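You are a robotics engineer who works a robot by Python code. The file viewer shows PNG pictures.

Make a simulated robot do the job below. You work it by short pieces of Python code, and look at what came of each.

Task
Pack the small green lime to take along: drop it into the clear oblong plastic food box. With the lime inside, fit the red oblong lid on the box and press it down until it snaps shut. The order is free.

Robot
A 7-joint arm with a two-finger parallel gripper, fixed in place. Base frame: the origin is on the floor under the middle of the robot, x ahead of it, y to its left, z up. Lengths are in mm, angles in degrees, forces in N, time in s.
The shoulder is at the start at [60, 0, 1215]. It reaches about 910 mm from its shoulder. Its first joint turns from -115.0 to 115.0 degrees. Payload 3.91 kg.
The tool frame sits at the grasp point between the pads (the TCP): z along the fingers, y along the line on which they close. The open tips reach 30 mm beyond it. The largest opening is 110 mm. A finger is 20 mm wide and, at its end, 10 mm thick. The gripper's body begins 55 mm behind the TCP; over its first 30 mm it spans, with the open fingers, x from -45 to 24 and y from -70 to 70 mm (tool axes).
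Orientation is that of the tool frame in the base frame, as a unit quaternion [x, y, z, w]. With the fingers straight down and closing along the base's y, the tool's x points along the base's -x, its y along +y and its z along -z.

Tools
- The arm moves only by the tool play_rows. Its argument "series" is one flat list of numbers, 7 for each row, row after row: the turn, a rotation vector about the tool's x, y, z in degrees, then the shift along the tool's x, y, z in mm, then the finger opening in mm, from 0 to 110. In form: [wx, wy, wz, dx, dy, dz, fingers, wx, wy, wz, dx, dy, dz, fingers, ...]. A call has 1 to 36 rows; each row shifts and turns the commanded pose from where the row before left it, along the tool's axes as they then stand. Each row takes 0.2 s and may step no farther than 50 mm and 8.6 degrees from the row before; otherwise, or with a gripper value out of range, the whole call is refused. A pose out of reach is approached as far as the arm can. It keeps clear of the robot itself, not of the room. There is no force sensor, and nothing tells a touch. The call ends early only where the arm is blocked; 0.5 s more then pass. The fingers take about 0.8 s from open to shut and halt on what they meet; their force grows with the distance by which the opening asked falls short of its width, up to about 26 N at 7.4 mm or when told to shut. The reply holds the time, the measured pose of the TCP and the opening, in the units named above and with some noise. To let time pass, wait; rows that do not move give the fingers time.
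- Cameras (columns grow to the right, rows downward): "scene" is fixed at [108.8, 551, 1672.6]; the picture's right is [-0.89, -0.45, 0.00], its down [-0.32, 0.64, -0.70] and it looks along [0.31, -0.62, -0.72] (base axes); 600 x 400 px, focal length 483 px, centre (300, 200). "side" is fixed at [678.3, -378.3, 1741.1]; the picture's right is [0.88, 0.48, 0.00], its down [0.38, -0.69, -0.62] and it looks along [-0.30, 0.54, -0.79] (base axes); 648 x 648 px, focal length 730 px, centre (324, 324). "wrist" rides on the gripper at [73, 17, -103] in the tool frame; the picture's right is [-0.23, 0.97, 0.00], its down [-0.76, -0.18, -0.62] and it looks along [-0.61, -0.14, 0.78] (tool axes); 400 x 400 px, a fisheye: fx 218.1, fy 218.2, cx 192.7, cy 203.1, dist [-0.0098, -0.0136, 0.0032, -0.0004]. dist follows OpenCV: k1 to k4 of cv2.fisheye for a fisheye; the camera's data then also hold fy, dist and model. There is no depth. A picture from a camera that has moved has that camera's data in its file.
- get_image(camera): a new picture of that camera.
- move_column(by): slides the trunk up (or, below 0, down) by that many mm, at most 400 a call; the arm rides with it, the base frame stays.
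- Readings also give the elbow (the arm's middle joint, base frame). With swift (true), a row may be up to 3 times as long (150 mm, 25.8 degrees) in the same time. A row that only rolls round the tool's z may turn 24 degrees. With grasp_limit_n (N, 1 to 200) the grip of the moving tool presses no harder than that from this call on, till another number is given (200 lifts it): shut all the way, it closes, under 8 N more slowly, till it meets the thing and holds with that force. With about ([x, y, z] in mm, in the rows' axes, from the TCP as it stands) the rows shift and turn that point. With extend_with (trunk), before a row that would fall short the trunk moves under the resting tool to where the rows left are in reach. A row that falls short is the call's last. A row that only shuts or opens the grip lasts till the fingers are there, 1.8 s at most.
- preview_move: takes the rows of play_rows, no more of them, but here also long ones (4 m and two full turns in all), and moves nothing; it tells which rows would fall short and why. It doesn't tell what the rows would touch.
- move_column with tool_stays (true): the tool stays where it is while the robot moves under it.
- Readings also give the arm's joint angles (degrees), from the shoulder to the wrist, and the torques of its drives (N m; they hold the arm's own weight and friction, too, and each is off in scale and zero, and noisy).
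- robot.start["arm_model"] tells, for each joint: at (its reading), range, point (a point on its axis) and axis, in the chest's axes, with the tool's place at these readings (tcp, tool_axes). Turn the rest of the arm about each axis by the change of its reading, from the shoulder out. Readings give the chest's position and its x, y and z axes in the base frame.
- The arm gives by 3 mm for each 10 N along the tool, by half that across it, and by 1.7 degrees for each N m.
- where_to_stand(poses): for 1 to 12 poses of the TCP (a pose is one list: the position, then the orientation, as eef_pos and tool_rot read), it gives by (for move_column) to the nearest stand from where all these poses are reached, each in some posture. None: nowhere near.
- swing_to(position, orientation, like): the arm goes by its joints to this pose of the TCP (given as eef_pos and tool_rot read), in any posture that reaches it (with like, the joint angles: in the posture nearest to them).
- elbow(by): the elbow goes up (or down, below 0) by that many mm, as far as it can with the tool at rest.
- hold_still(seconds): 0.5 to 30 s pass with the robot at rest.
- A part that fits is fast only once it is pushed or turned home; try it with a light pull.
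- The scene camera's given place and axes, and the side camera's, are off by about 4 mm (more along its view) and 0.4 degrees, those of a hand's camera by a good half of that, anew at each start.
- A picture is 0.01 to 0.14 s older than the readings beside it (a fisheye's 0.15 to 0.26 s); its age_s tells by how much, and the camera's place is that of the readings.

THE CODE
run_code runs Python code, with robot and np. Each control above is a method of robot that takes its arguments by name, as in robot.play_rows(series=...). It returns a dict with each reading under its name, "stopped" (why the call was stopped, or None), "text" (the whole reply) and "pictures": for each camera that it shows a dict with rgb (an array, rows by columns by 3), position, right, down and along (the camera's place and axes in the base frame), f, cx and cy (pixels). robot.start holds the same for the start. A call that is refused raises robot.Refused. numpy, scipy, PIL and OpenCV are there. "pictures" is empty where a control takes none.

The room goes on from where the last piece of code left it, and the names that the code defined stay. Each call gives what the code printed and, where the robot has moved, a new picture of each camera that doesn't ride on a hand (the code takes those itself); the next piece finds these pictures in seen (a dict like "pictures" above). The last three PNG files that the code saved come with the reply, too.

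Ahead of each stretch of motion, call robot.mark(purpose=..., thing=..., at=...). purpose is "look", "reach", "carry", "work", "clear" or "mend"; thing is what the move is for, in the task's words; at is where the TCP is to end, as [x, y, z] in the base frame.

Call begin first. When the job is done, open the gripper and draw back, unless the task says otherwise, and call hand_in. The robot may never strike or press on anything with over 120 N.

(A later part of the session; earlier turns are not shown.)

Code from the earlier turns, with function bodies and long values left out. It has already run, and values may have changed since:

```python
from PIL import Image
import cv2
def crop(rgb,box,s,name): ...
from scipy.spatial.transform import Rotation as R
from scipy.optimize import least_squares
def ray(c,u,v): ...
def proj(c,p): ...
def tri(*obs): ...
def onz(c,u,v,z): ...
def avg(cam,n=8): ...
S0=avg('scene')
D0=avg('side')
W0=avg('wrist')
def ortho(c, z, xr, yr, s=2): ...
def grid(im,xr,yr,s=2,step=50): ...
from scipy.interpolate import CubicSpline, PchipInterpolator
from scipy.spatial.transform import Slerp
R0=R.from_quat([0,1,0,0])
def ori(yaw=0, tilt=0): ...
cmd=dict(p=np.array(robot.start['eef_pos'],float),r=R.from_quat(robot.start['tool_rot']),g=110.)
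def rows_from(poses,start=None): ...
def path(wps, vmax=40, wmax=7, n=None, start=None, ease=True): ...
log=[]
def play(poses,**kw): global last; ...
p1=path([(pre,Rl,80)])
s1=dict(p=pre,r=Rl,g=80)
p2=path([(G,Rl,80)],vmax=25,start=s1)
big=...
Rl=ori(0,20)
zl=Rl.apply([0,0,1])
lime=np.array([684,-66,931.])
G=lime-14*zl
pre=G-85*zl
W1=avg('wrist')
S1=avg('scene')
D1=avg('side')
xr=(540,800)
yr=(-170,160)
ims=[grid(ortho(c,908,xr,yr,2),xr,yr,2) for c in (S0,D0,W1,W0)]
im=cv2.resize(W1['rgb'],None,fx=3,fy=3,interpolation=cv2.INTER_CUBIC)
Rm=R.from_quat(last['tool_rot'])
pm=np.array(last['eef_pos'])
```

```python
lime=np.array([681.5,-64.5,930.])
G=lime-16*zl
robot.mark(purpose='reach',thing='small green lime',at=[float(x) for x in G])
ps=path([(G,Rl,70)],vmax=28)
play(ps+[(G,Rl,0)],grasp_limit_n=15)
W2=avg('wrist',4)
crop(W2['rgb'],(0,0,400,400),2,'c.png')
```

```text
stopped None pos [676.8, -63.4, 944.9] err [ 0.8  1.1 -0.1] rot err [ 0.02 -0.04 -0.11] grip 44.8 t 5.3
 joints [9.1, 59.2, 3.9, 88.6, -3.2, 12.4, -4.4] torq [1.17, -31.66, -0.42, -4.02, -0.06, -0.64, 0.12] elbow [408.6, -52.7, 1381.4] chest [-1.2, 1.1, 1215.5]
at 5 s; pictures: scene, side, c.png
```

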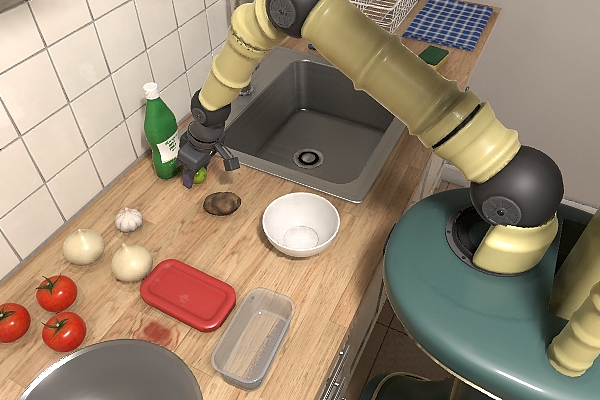

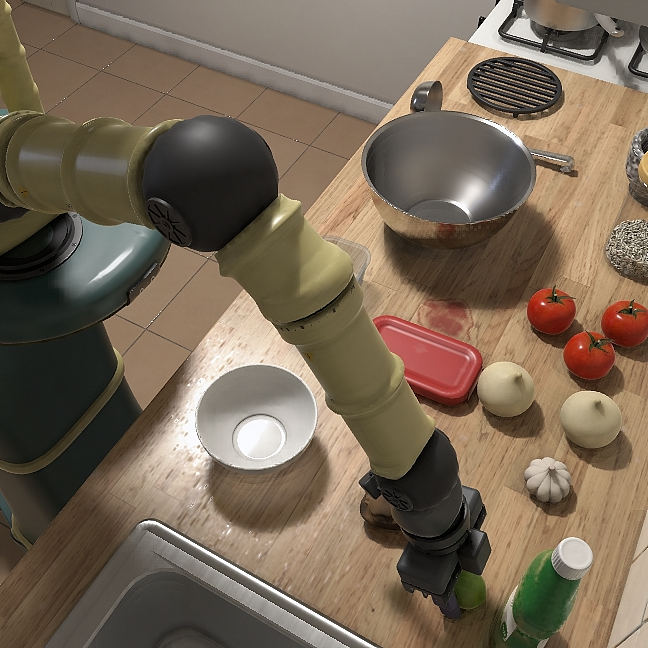

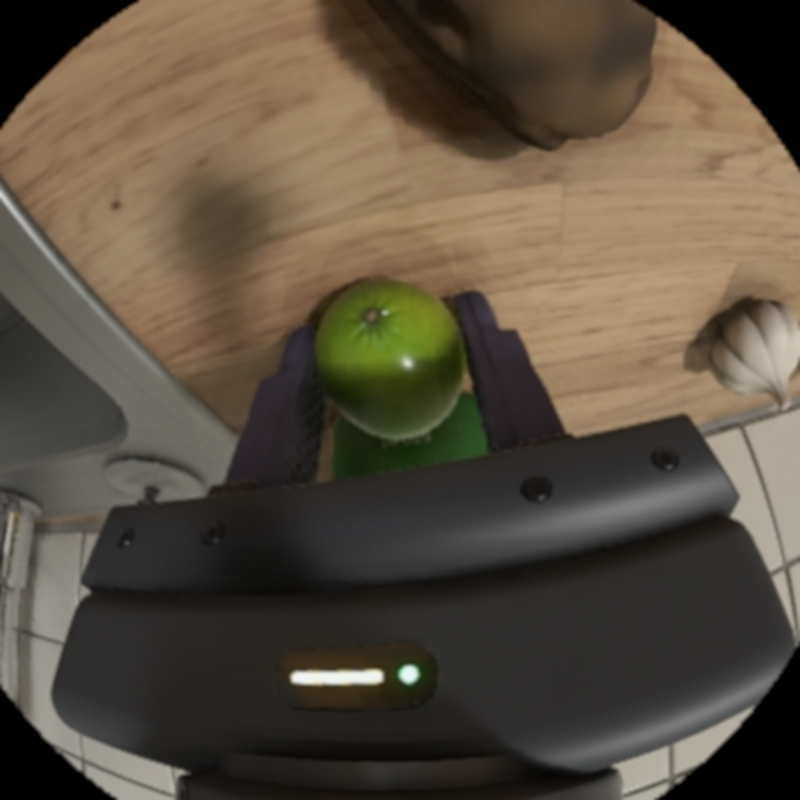

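```python
from scipy.ndimage import gaussian_filter, map_coordinates
def adj(c,dp,dr):
    c2=dict(c);Q=R.from_rotvec(dr,degrees=True)
    B=np.c_[c['right'],c['down'],c['along']]
    U,_,Vt=np.linalg.svd(B);B=U@Vt
    B2=B@Q.as_matrix()
    c2['position']=np.array(c['position'])+B@dp; c2['right'],c2['down'],c2['along']=B2.T
    return c2
def patch(c,x,y,z,h,sig=1.6):
    o=ortho(c,z,(x-h,x+h),(y-h,y+h),1).astype(np.float32)
    g=np.log(o.mean(2)+5)
    return (gaussian_filter(g,sig*0.7)-gaussian_filter(g,6)).astype(np.float32),o
def match(ca,cb,x,y,z,h=18,m=12):
    a,oa=patch(ca,x,y,z,h+m);b,ob=patch(cb,x,y,z,h+m)
    a=a[m:-m,m:-m]
    def wood(o):
        r,g,bl=o[...,0]+1,o[...,1]+1,o[...,2]+1
        return np.mean((r>70)&(r/g>1.1)&(r/g<1.55)&(g/bl>1.12)&(g/bl<1.75))
    if wood(oa[m:-m,m:-m])<0.98 or wood(ob[m:-m,m:-m])<0.98: return None
    s=cv2.matchTemplate(b,a,cv2.TM_CCOEFF_NORMED)
    i,j=np.unravel_index(s.argmax(),s.shape)
    if not(1<i<2*m-1 and 1<j<2*m-1): return None
    ci=2*s[i,j]-s[i-1,j]-s[i+1,j];cj=2*s[i,j]-s[i,j-1]-s[i,j+1]
    di=(s[i+1,j]-s[i-1,j])/(2*ci);dj=(s[i,j+1]-s[i,j-1])/(2*cj)
    pa=np.array([x,y,z]);pb=np.array([x-(i+di-m),y-(j+dj-m),z])
    return proj(ca,pa)[0],proj(cb,pb)[0],s[i,j],ci,cj,pb-pa
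views={'S0':S0,'S1':S1,'D0':D0,'D1':D1,'W0':W0,'W1':W1,'W2':W2}
M=[]
def addm(a,b,xr=(290,790),yr=(-140,420),thr=0.7):
    k=0
    for x in range(xr[0],xr[1],22):
        for y in range(yr[0],yr[1],22):
            r=match(views[a],views[b],x,y,908.)
            if r and r[2]>thr and r[4]>0.004:
                M.append((a,b,*r[:5],x,y));k+=1
    print(a,b,k)
for a,b in [('S0','D0'),('S1','D1'),('W0','S0'),('W0','D1'),('W1','S0'),('W1','D0'),('W2','D0'),('W2','S0'),('W0','W1'),('W1','W2'),('W0','W2')]: addm(a,b)
def cams(x):
    out={};wi=0
    for n,c in views.items():
        if n[0]=='S': out[n]=adj(c,x[1:4],x[4:7])
        elif n[0]=='D': out[n]=adj(c,x[7:10],x[10:13])
        else:
            e=x[19+6*wi:25+6*wi];wi+=1
            out[n]=adj(c,x[13:16]+e[:3],x[16:19]+e[3:])
    return out
def rays(c,uv):
    if c.get('model')=='fisheye':
        xd=(uv[:,0]-c['cx'])/c['f']; yd=(uv[:,1]-c['cy'])/c['fy']; td=np.hypot(xd,yd); t=td;k=c['dist']
        for _ in range(8): t=td/(1+k[0]*t**2+k[1]*t**4+k[2]*t**6+k[3]*t**8)
        d=np.c_[np.sin(t)*xd/td,np.sin(t)*yd/td,np.cos(t)]
    else: d=np.c_[(uv[:,0]-c['cx'])/c['f'],(uv[:,1]-c['cy'])/c['f'],np.ones(len(uv))]
    return d@np.array([c['right'],c['down'],c['along']])
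def onzs(c,uv,z):
    d=rays(c,np.asarray(uv,float));return c['position']+d*((z-c['position'][2])/d[:,2])[:,None]
def bundle():
    nw=sum(n[0]=='W' for n in views)
    sig=np.r_[10,[3,3,5],[.35]*3,[3,3,5],[.35]*3,[1.5,1.5,2.5],[.22]*3,np.tile([.5]*3+[.08]*3,nw)]
    grp={}
    for m in M: grp.setdefault(m[:2],[]).append(m)
    grp={k:(np.array([m[2] for m in v]),np.array([m[3] for m in v]),np.array([[1/0.8,min(1/0.8,np.sqrt(m[6]/0.03))] for m in v])) for k,v in grp.items()}
    def res(x):
        C=cams(x);r=[]
        for (a,b),(ua,ub,w) in grp.items():
            e=((onzs(C[a],ua,908+x[0])-onzs(C[b],ub,908+x[0]))[:,:2]*w).ravel()
            r.append(np.sign(e)*np.sqrt(np.log1p(e**2)))
        return np.r_[np.concatenate(r),x/sig]
    s=least_squares(res,np.zeros(len(sig)),x_scale=sig)
    sd=np.sqrt(np.diag(np.linalg.inv(s.jac.T@s.jac)))
    print('z',908+s.x[0],sd[0]);print(s.x[1:19].reshape(3,6).round(2));print(s.x[19:].reshape(-1,6).round(2));print('med',np.median(abs(s.fun)))
    return s.x
X=bundle();C=cams(X);ZC=908+X[0]
xr=(280,620);yr=(120,340)
for z in (975,):
    Image.fromarray(np.hstack([grid(ortho(C[n],z,(280,420),(120,340),3),(280,420),(120,340),3,20) for n in ('S0','D0')])).save('a.png')
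```

```text
S0 D0 89
S1 D1 30
W0 S0 59
W0 D1 26
W1 S0 39
W1 D0 43
W2 D0 13
W2 S0 23
W0 W1 35
W1 W2 24
W0 W2 5
z 908.0606042494684 1.6203561727247051
[[-0.27 -0.3   1.27  0.   -0.1  -0.1 ]
 [ 1.28 -1.68  2.28  0.1   0.25 -0.41]
 [-0.32  0.9   0.87 -0.14 -0.15  0.07]]
[[ 0.26 -0.11  0.29 -0.   -0.04 -0.01]
 [ 0.14  1.05 -1.25 -0.01  0.06  0.02]
 [-0.43 -0.84  1.   -0.   -0.04 -0.  ]]
med 0.18146699973425276
Traceback (most recent call last):
  File "code8", line 76, in <module>
    Image.fromarray(np.hstack([grid(ortho(C[n],z,(280,420),(120,340),3),(280,420),(120,340),3,20) for n in ('S0','D0')])).save('a.png')
                               ~~~~^^^^^^^^^^^^^^^^^^^^^^^^^^^^^^^^^^^^^^^^^^^^^^^^^^^^^^^^^^^^^^
  File "code3", line 11, in grid
    r=int((xr[1]-x)*s); im[r,::4]=(0,255,255); cv2.putText(im,str(x),(2,r-2),0,0.4,(0,0,255),1)
                        ~~^^^^^^^
IndexError: index 420 is out of bounds for axis 0 with size 420
at 5 s; pictures: none, as the robot has not moved
```

```python
def show(names,z,xr,yr,s=4,fn='a.png',curves=(),step=20,vert=True):
    ims=[]
    for n in names:
        c=C[n] if isinstance(n,str) else n
        im=grid(ortho(c,z,xr,yr,s),xr,yr,s,step) if step else ortho(c,z,xr,yr,s)
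        for cv in curves:
            q=onzs(c,proj(c,cv),z)
            for p in q: cv2.circle(im,(int(round((yr[1]-p[1])*s)),int(round((xr[1]-p[0])*s))),1,(0,0,255),-1)
        ims.append(im)
    Image.fromarray(np.vstack(ims) if vert else np.hstack(ims)).save(fn)
show(['S0','D0'],972,(281,411),(131,341),4.5)
```

```text
at 5 s; pictures: a.png
```

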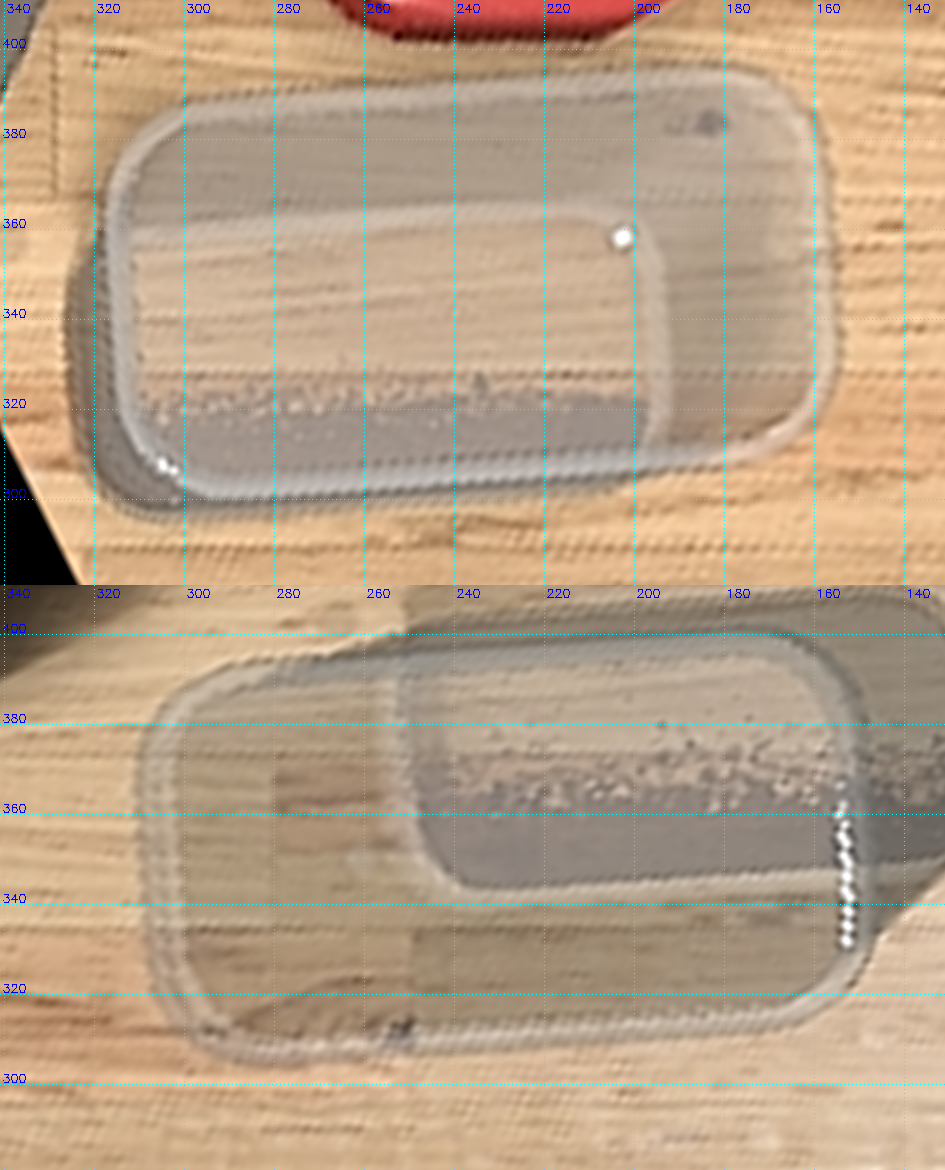

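```python
for z in (1000,1020,1040):
    q=onzs(C['D0'],[(362,162),(440,111),(537,175),(450,225)],z).round(); s=onzs(C['S0'],[(120,340),(170,352),(200,385),(60,358)],z).round()
    print(z,q[:,:2].tolist(),s[:,:2].tolist())
Rb=ori(3.6,0)
B=np.array([350,233,948.])
robot.mark(purpose='carry',thing='small green lime',at=[350,233,950])
ps=path([(G-60*zl+[0,0,8],Rl,0),(np.array([590,10,1050.]),ori(1,14),0),(np.array([420,190,1062.]),ori(3,2),0),(np.array([350,233,1035.]),Rb,0)])
print(len(ps),robot.preview_move(series=rows_from(ps))['text'])
play(ps)
W3=avg('wrist');S3=avg('scene');D3=avg('side')
crop(W3['rgb'],(0,0,400,400),3,'c.png')
```

```text
1000 [[298.0, 447.0], [352.0, 628.0], [547.0, 552.0], [472.0, 384.0]] [[514.0, 352.0], [435.0, 334.0], [366.0, 355.0], [574.0, 414.0]]
1020 [[308.0, 424.0], [360.0, 601.0], [550.0, 527.0], [478.0, 364.0]] [[502.0, 358.0], [425.0, 340.0], [358.0, 361.0], [560.0, 419.0]]
1040 [[318.0, 402.0], [369.0, 574.0], [554.0, 502.0], [484.0, 343.0]] [[490.0, 364.0], [415.0, 347.0], [351.0, 367.0], [546.0, 423.0]]
15 every row is in reach
stopped None pos [350.1, 232.9, 1033.8] err [ 0.1 -0.1 -1.2] rot err [0.22 0.35 0.18] grip 44.6 t 8.8
 joints [-39.9, 32.1, -1.6, 129.5, 3.6, 18.5, 31.3] torq [0.23, -21.95, -0.67, -2.19, 0.09, -0.05, 0.14] elbow [241.9, 148.6, 1526.0] chest [0.9, -0.2, 1215.5]
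at 9 s; pictures: scene, side, c.png
```

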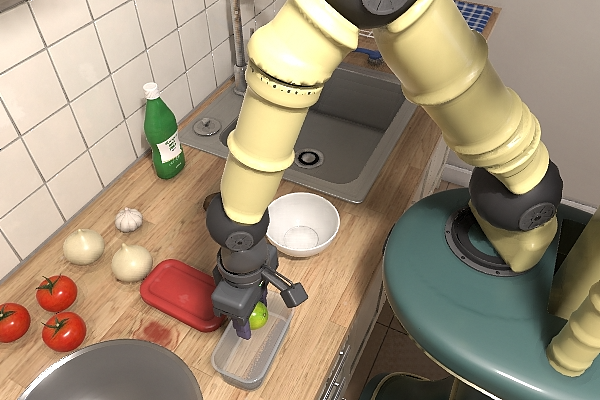

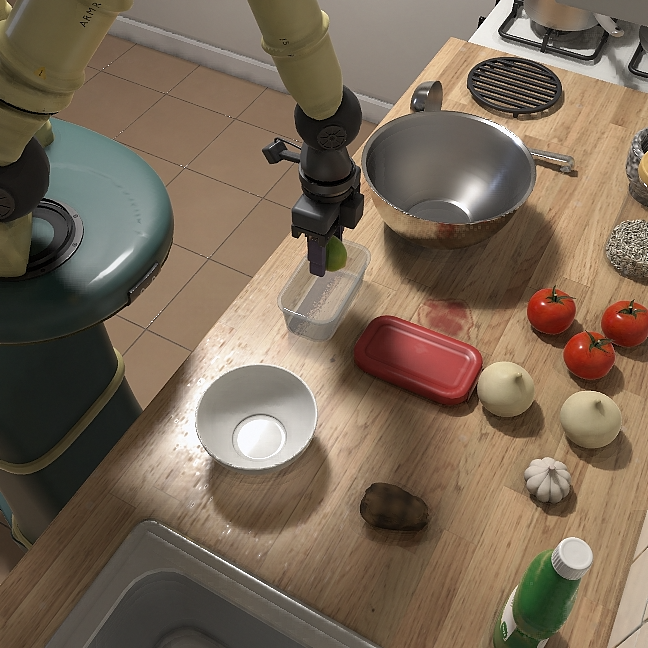

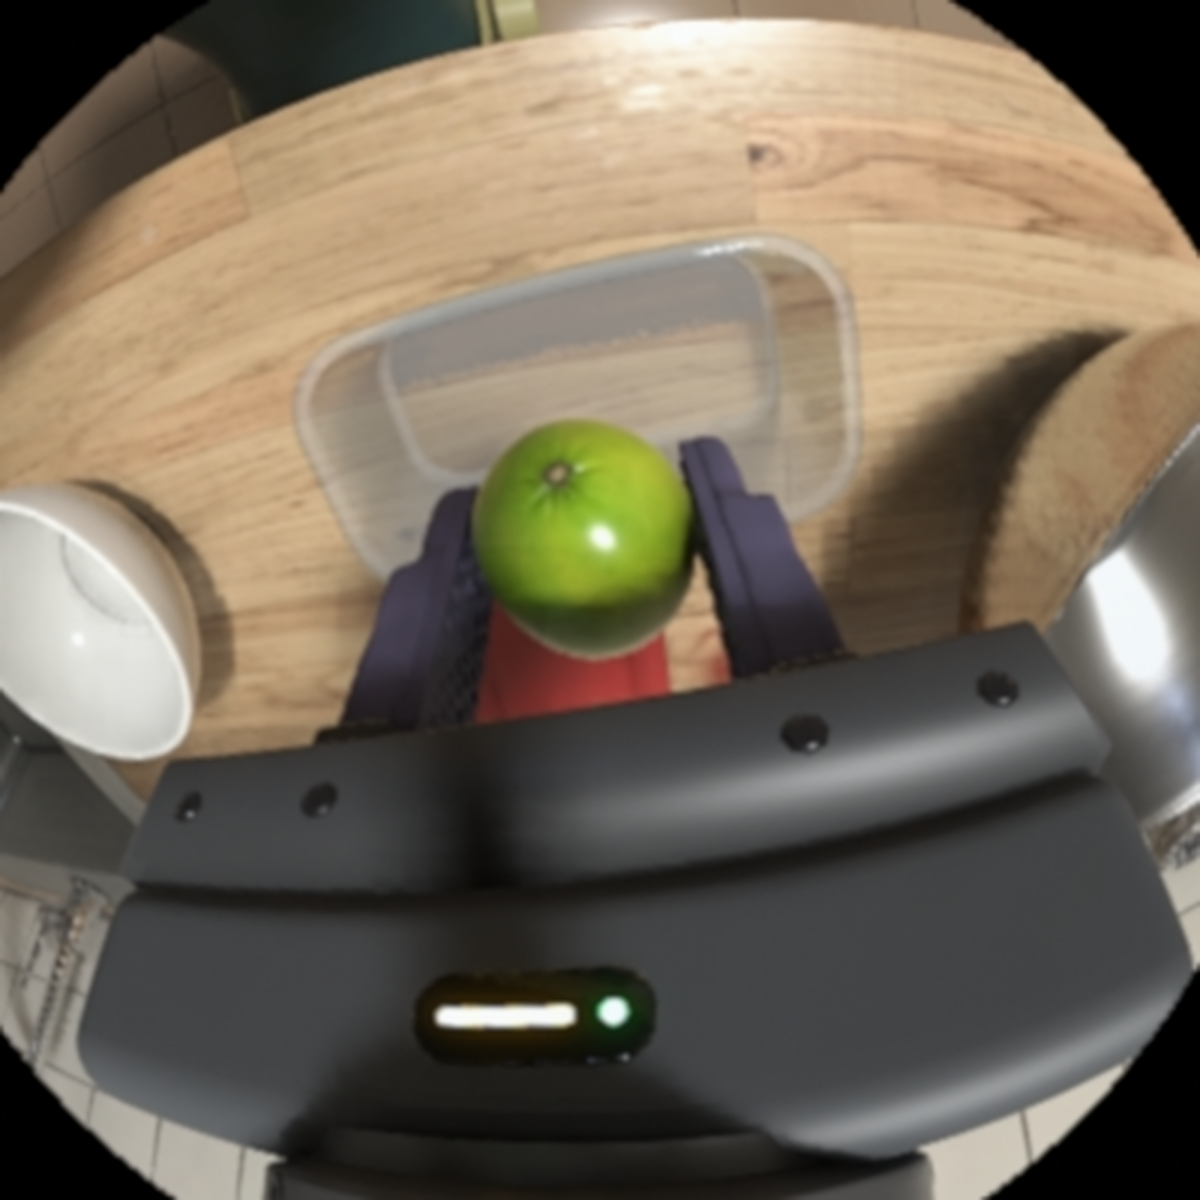

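```python
views.update(W3=W3,S3=S3,D3=D3)
for a,b in [('W3','S0'),('W3','D1'),('W3','D3'),('W3','W0')]: addm(a,b,xr=(235,560),yr=(40,420))
X=bundle();C=cams(X);ZC=908+X[0]
def rrect(cx,cy,z,yaw,a,b,r,n=120):
    # a: half length along local y, b: half width along local x
    pts=[];nor=[]
    segs=[]
    L=[2*(a-r),np.pi*r/2,2*(b-r),np.pi*r/2]*2;tot=sum(L)
    for s in np.arange(n)*tot/n:
        k=0
        while s>L[k]: s-=L[k];k+=1
        q=k//2; aa,bb=(a,b) if q%2==0 else (b,a)
        if k%2==0: p=np.array([bb,-(aa-r)+s]);m=np.array([1.,0])
        else: t=s/r;m=np.array([np.cos(t),np.sin(t)]);p=np.array([bb-r,aa-r])+r*m
        th=np.radians(90*q+yaw);Q=np.array([[np.cos(th),-np.sin(th)],[np.sin(th),np.cos(th)]])
        pts.append(Q@p);nor.append(Q@m)
    pts=np.array(pts)+[cx,cy]
    return np.c_[pts,np.full(n,z)],np.c_[np.array(nor),np.zeros(n)]
rim=rrect(350.1,233.4,966,3.6,82,45.5,24)[0]
show(['S0','D0','W3'],966,(291,411),(131,341),4,curves=[rim],step=0)
```

```text
W3 S0 47
W3 D1 8
W3 D3 3
W3 W0 0
z 908.9633965953439 1.475835294102786
[[ 4.45 -0.97 -0.74  0.01 -0.29 -0.3 ]
 [ 3.59 -0.65 -0.19  0.24 -0.01 -0.55]
 [-0.23  1.21 -0.85 -0.27 -0.08 -0.07]]
[[-0.08 -0.33  0.06  0.05 -0.04 -0.08]
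 [ 0.19  0.89 -1.42  0.03  0.11 -0.02]
 [-0.35 -1.05  1.03  0.03 -0.01 -0.03]
 [ 0.21  0.61  0.3  -0.14 -0.07  0.12]]
med 0.19796438953037904
at 9 s; pictures: a.png
```

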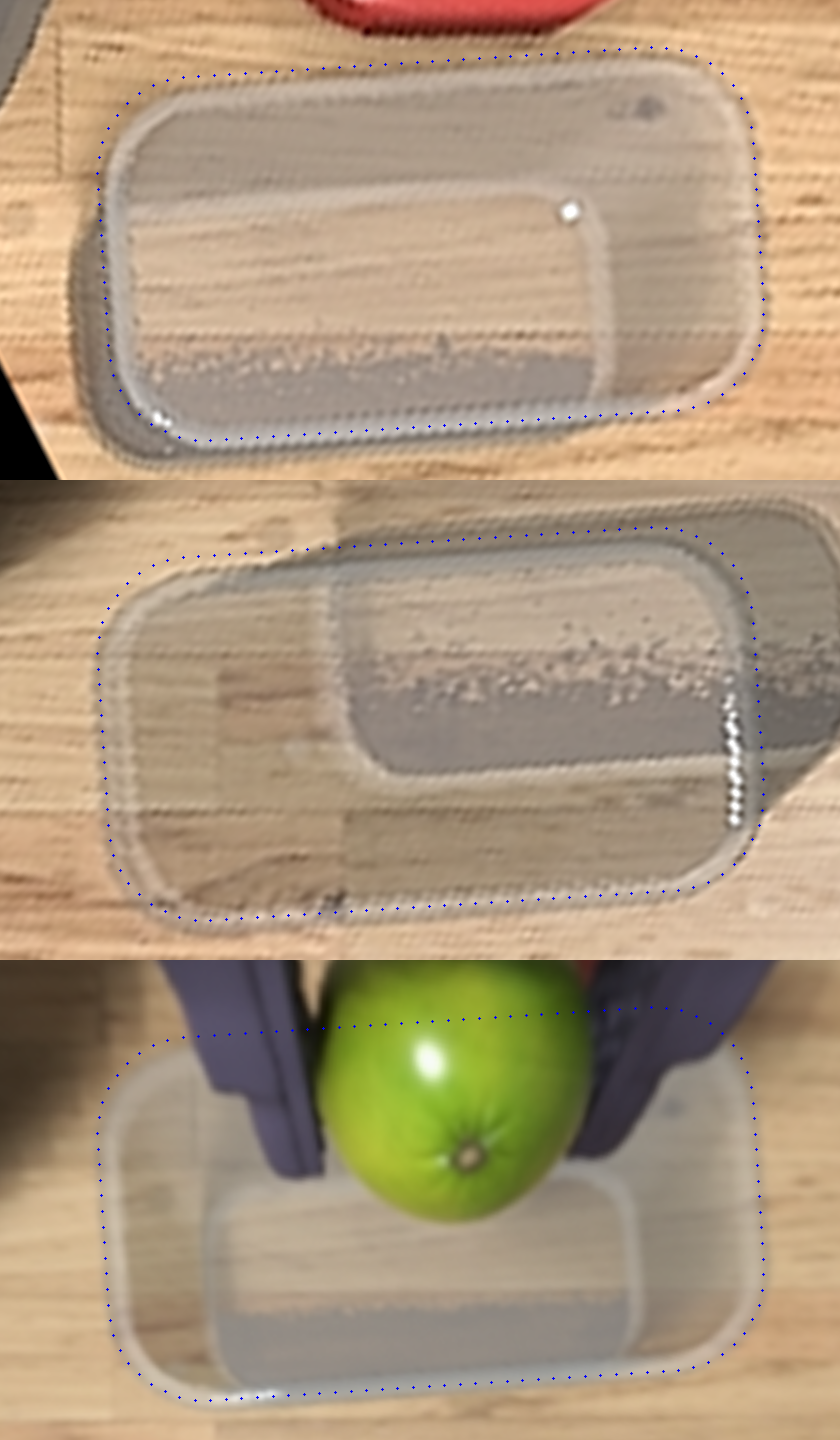

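```python
B=np.array([348,233,953.])
robot.mark(purpose='carry',thing='small green lime',at=[348,233,953])
play(path([(B,Rb,0)],vmax=28))
robot.mark(purpose='clear',thing='small green lime',at=[348,233,953])
play([(B,Rb,66)])
W4=avg('wrist')
crop(W4['rgb'],(0,0,400,400),2,'c.png')
show(['S0','D1'],926,(411,611),(141,271),4,step=20,vert=False)
show(['S0','D0','W0'],926,(411,611),(141,271),3.5,step=20,vert=False,fn='b.png')
```

```text
stopped None pos [348.2, 233.9, 954.0] err [0.2 0.9 1. ] rot err [0.22 0.35 0.18] grip 44.6 t 10.2
 joints [-39.0, 44.8, -0.2, 129.2, 4.4, 6.2, 30.7] torq [0.35, -24.53, -0.64, -1.39, 0.03, -0.25, 0.17] elbow [292.0, 190.8, 1465.2] chest [0.0, 0.1, 1215.5]
stopped None pos [348.3, 234.0, 953.7] err [0.3 1.  0.7] rot err [0.22 0.35 0.18] grip 66.5 t 10.7
 joints [-39.0, 44.8, -0.2, 129.1, 4.4, 6.2, 30.8] torq [0.24, -23.76, -1.25, -1.27, -0.04, -0.17, 0.14] elbow [292.0, 187.3, 1463.0] chest [0.1, 0.1, 1215.5]
at 11 s; pictures: scene, side, c.png, a.png, b.png
```

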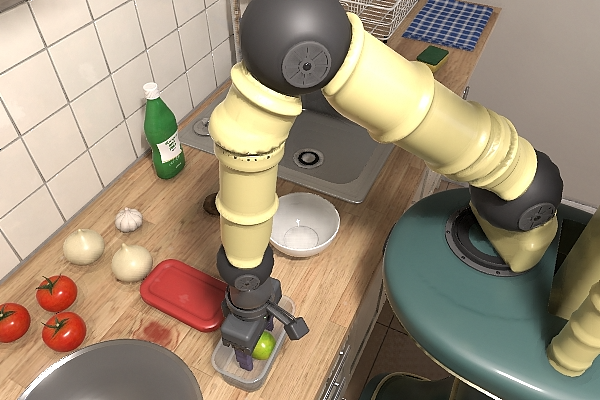

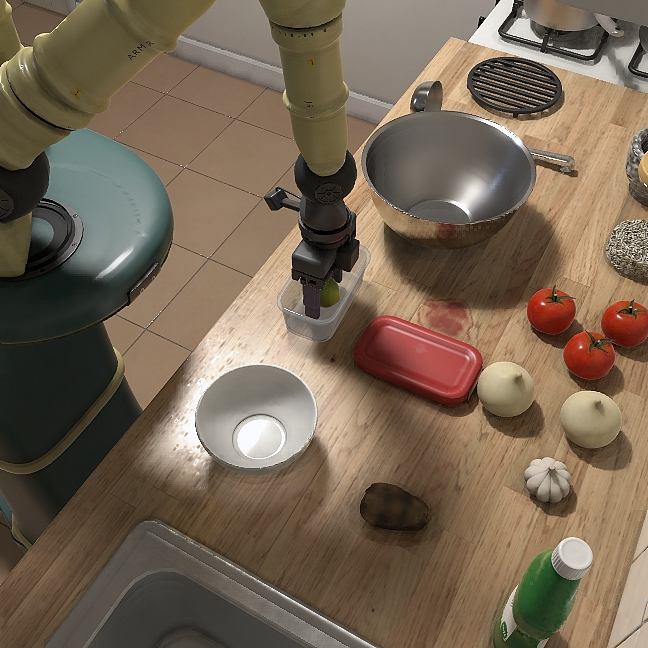

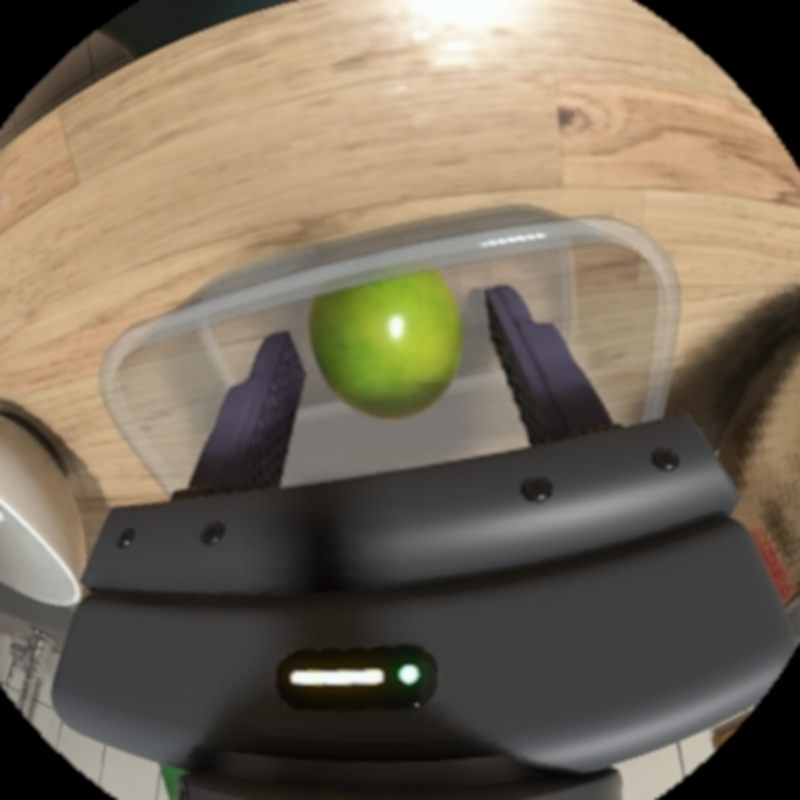

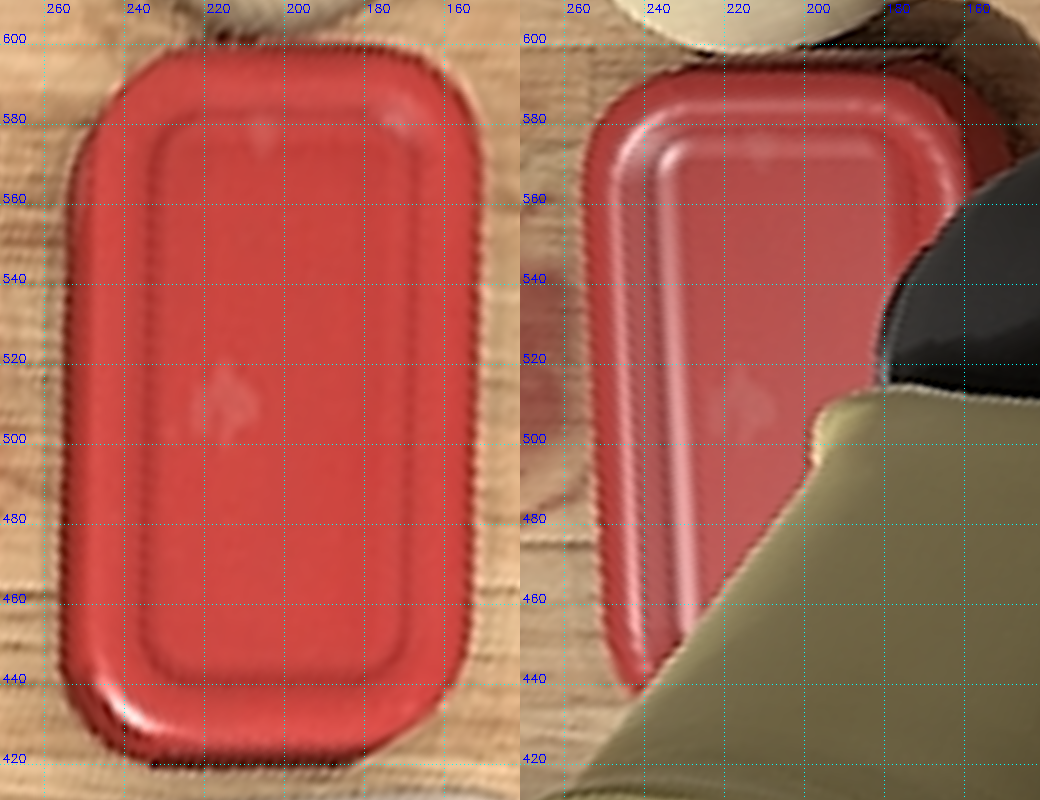

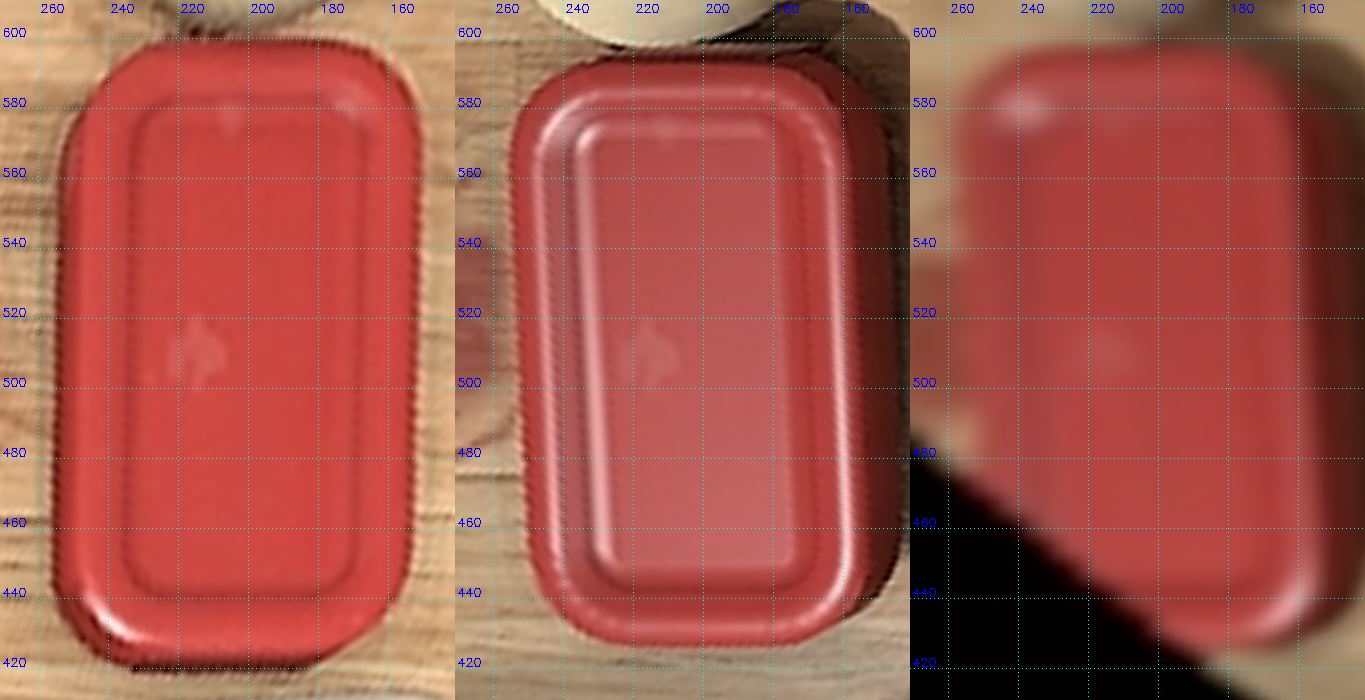

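```python
from scipy.spatial import ConvexHull
def redness(rgb):
    f=rgb.astype(np.float32)+3
    return (f[...,0]-f[...,1])/(f[...,0]+f[...,1])
def contour(c,seed,thr=0.3,up=4):
    r=cv2.resize(redness(c['rgb']),None,fx=up,fy=up,interpolation=cv2.INTER_CUBIC)
    m=(r>thr).astype(np.uint8)
    m=cv2.morphologyEx(m,cv2.MORPH_OPEN,np.ones((9,9),np.uint8))
    cs,_=cv2.findContours(m,cv2.RETR_EXTERNAL,cv2.CHAIN_APPROX_NONE)
    s=tuple(float(v) for v in proj(c,seed)[0]*up)
    k=max(cs,key=lambda q:cv2.pointPolygonTest(q,s,True))
    return (k[:,0,:]+0.5)/up
def lidpts(x):
    cx,cy,cz,rx,ry,rz,a,b,r,h,e=x
    P=[rrect(0,0,-h,0,b,a,r,96)[0]]
    for t in (0,30,60,90):
        d=e*(1-np.cos(np.radians(t)))
        P.append(rrect(0,0,-e+e*np.sin(np.radians(t)),0,b-d,a-d,r-d,96)[0])
    return R.from_rotvec([rx,ry,rz],degrees=True).apply(np.vstack(P))+[cx,cy,cz]
def norm_uv(c,uv):
    d=rays(c,uv)@np.array([c['right'],c['down'],c['along']]).T
    return d[:,:2]/d[:,2:]*c['f']
def hull_d(c,P,uv):
    q=(P-c['position'])@np.array([c['right'],c['down'],c['along']]).T
    H=ConvexHull(q[:,:2]/q[:,2:]*c['f']).equations
    return (norm_uv(c,uv)@H[:,:2].T+H[:,2]).max(1)
seed=[510,205,925]
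obs=[(n,contour(C[n],seed,t)[::6]) for n,t in (('S0',0.33),('D0',0.28),('D3',0.28),('S1',0.33))]
x0=np.array([510,205,927,0,-3,0,86,49,27,16,4.])
def res(x): 
    P=lidpts(x);return np.r_[np.concatenate([hull_d(C[n],P,uv) for n,uv in obs]),(x[10]-4)*0.5]
s=least_squares(res,x0,loss='soft_l1',f_scale=0.4,diff_step=None,x_scale=1)
print(s.x.round(2),np.std(s.fun));XL=s.x
P=lidpts(XL);print(P[:96,2].min(),P[:96,2].max())
def overlay(c,box,sc,pts,fn):
    im=np.array(Image.fromarray(c['rgb']).crop(box).resize(((box[2]-box[0])*sc,(box[3]-box[1])*sc),Image.BICUBIC))
    for uv,col in pts:
        for u in uv: cv2.circle(im,(int((u[0]-box[0])*sc),int((u[1]-box[1])*sc)),1,col,-1)
    Image.fromarray(im).save(fn)
overlay(C['D3'],(345,305,505,420),7,[(proj(C['D3'],P[:192]),(0,255,255))],'a.png')
overlay(C['S0'],(130,250,245,340),9,[(proj(C['S0'],P[:192]),(0,255,255))],'b.png')
g=(255*(D3['rgb']/255.)**0.55).astype(np.uint8);crop(g,(420,340,510,425),12,'c.png')
```

```text
[ 5.1062e+02  2.0153e+02  9.2816e+02  1.3600e+00 -3.1800e+00  1.8000e-01
  8.3730e+01  4.7800e+01  2.8580e+01  1.7080e+01 -9.3000e-01] 0.33590286582634327
905.869013327048 916.3419162278138
at 11 s; pictures: a.png, b.png, c.png
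```

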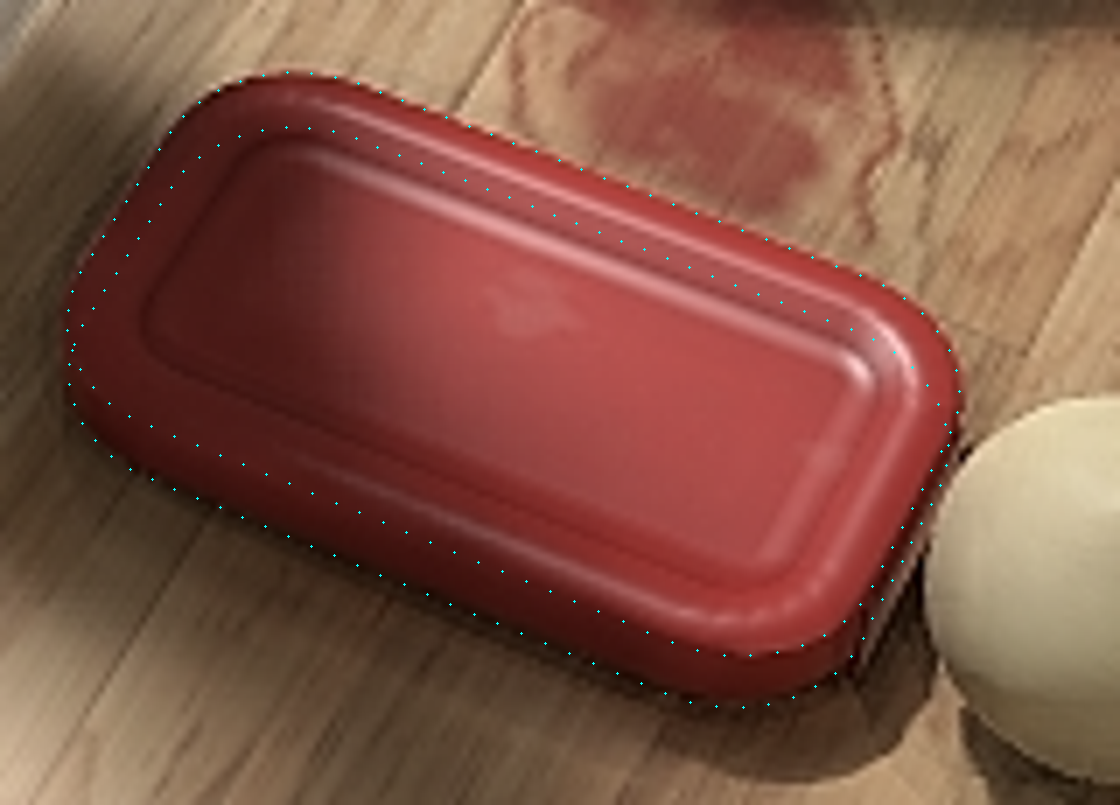

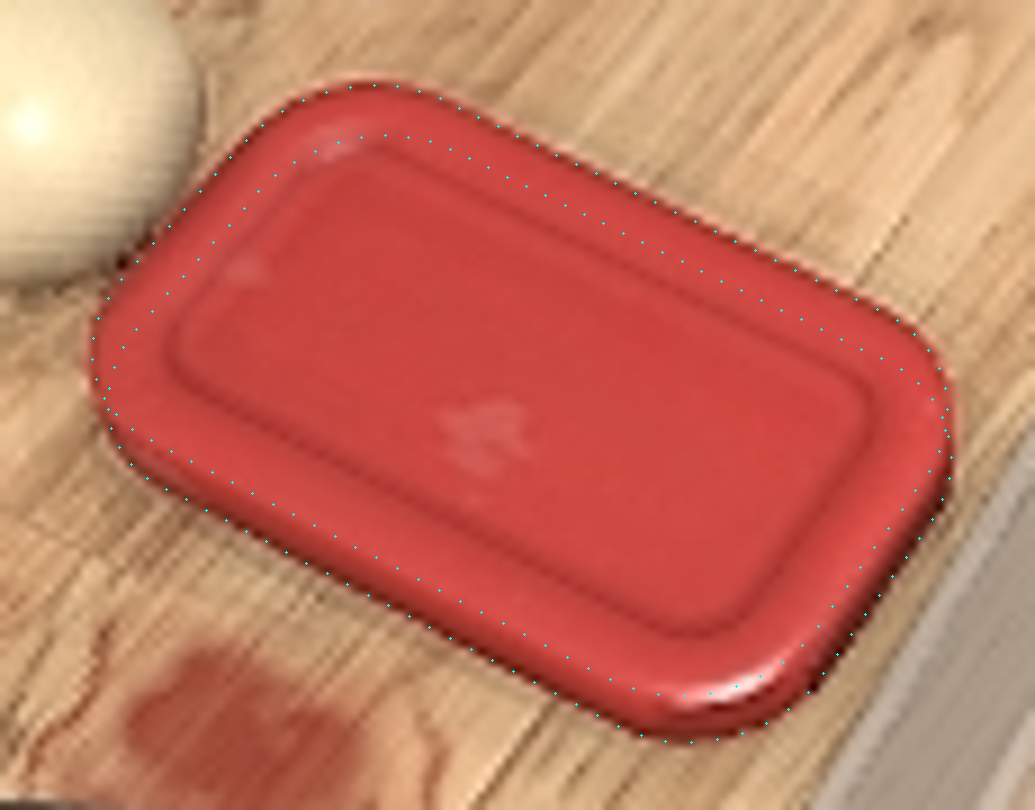

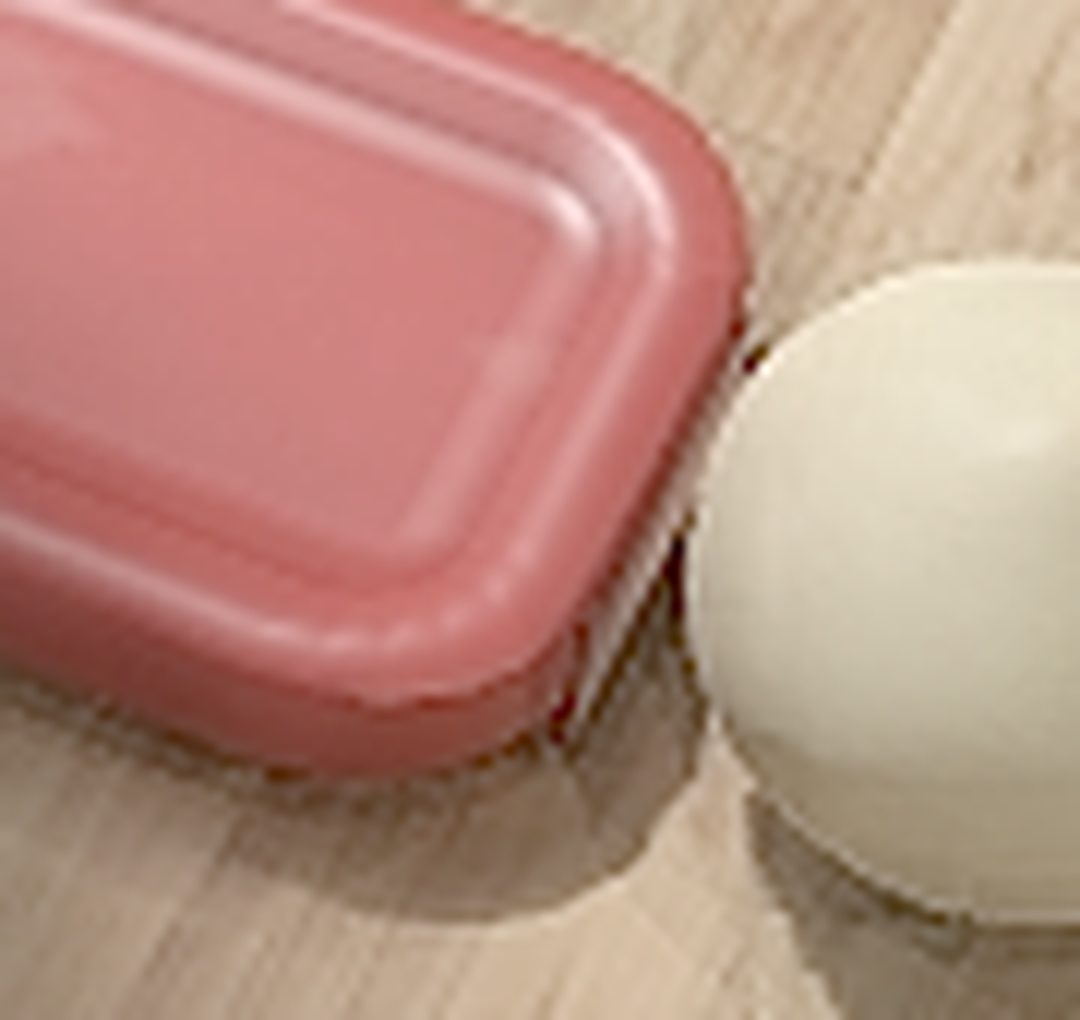

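```python
Rg=ori(0.2,3.2); zg=Rg.apply([0,0,1])
Ltop=np.array([510.6,201.7,928.2])
Gl=Ltop-15*zg
robot.mark(purpose='reach',thing='red oblong lid',at=[float(x) for x in Gl])
ps=path([(np.array([348,233,1003.]),Rb,66),(np.array([385,226,1032.]),ori(3,1),80),(np.array([470,208,1030.]),ori(1,2.6),105),(Gl-55*zg,Rg,110)],vmax=36)
play(ps)
W5=avg('wrist');S5=avg('scene');D5=avg('side')
crop(W5['rgb'],(0,0,400,400),3,'c.png')
```

```text
stopped None pos [507.0, 199.9, 996.0] err [ 0.3 -1.8 -2.1] rot err [-0.    0.34 -0.09] grip 109.7 t 13.1
 joints [-26.8, 45.4, -2.9, 107.1, 2.0, 24.9, 22.8] torq [-0.17, -27.63, -1.67, -2.92, -0.07, -0.29, 0.23] elbow [331.2, 135.2, 1462.1] chest [0.1, 0.1, 1215.5]
at 13 s; pictures: scene, side, c.png
```

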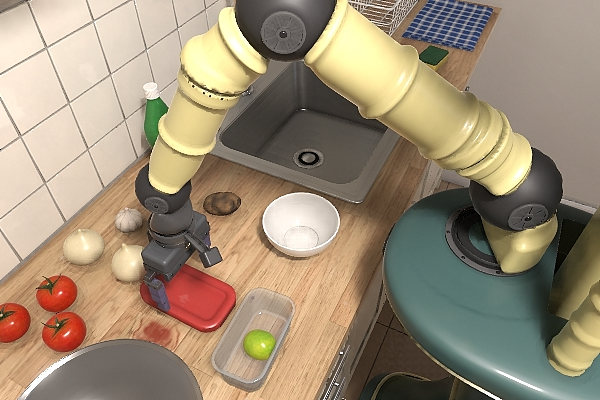

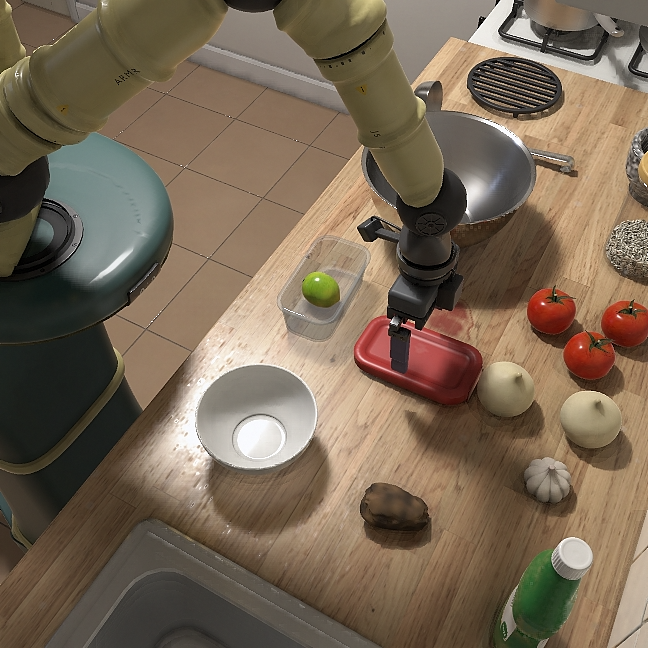

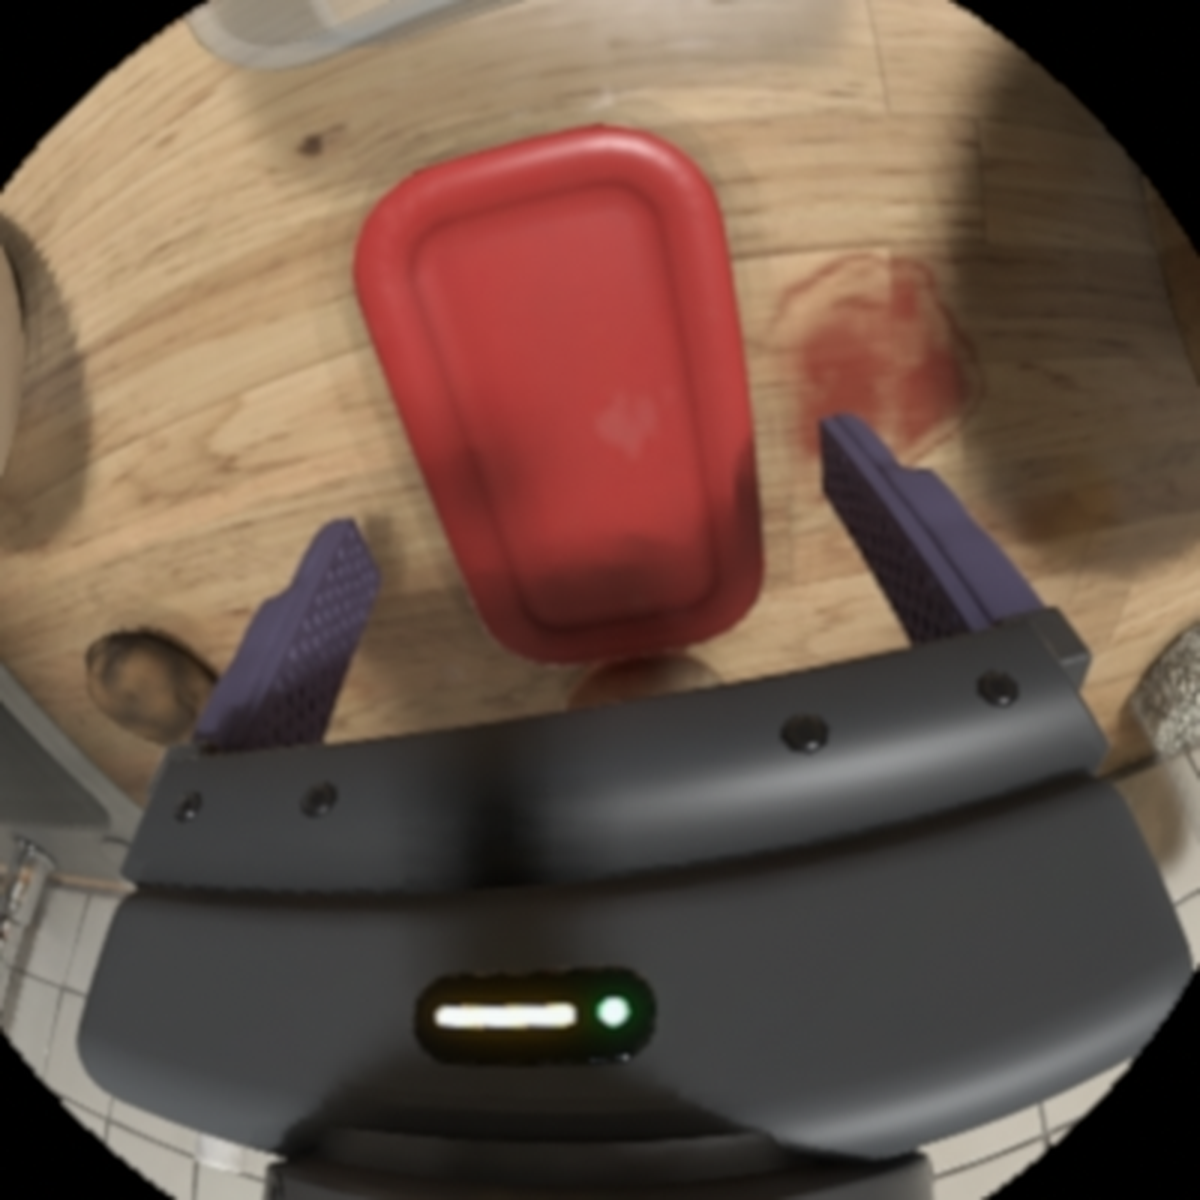

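```python
views.update(W4=W4,W5=W5,S5=S5,D5=D5)
for a,b in [('W4','S0'),('W4','W3'),('W5','S0'),('W5','D0'),('W5','D3'),('W5','W3'),('W5','W0'),('W5','W1')]: addm(a,b,xr=(235,660),yr=(0,420))
X=bundle();C=cams(X);ZC=908+X[0]
def lidfit(obs,x0,fix=()):
    def res(x): 
        P=lidpts(x);return np.r_[np.concatenate([hull_d(c,P,uv) for c,uv in obs]),(x[10]-3)*1.5,[(x[i]-x0[i])*30 for i in fix]]
    s=least_squares(res,x0,loss='soft_l1',f_scale=0.4)
    print(np.array2string(s.x.round(2),suppress_small=True),np.std(s.fun));return s.x
cw=contour(C['W5'],seed,0.33)[::6];cw=cw[cw[:,1]<212]
obs=[(C[n],contour(C[n],seed,t)[::6]) for n,t in (('S0',0.33),('D0',0.28),('D3',0.28),('S1',0.33))]+[(C['W5'],cw)]
XL=lidfit(obs,x0)
P=lidpts(XL);print(P[:96,2].min(),P[:96,2].max())
overlay(C['W5'],(100,25,275,240),5,[(proj(C['W5'],P[:192]),(0,255,255))],'a.png')
show(['W5','S0','D0'],923,(411,611),(141,271),3.5,step=20,vert=False,fn='b.png')
g=(255*(W5['rgb']/255.)**0.7).astype(np.uint8);crop(g,(110,25,250,110),8,'c.png')
```

```text
W4 S0 23
W4 W3 35
W5 S0 34
W5 D0 24
W5 D3 22
W5 W3 16
W5 W0 14
W5 W1 0
z 909.3864327900783 1.377971316827909
[[ 1.8  -1.46  1.75  0.02 -0.22 -0.21]
 [ 3.95 -0.05  0.99  0.23  0.07 -0.47]
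 [-0.2   1.6   0.53 -0.27 -0.1   0.01]]
[[ 0.11 -0.23  0.08  0.03 -0.03 -0.06]
 [ 0.07  1.13 -1.48  0.01  0.09 -0.01]
 [-0.45 -0.66  0.87  0.01 -0.02 -0.03]
 [ 0.3   1.63  0.41 -0.29 -0.14  0.14]
 [-0.4  -0.89 -0.05  0.1   0.03 -0.03]
 [ 0.35 -0.8   0.2   0.1   0.06 -0.01]]
med 0.17228403607333587
[512.75 200.86 929.6    1.19  -2.76  -0.08  83.6   47.86  28.22  17.79
   0.  ] 2.5016155139253065
907.274470542281 916.3891203845803
at 13 s; pictures: a.png, b.png, c.png
```

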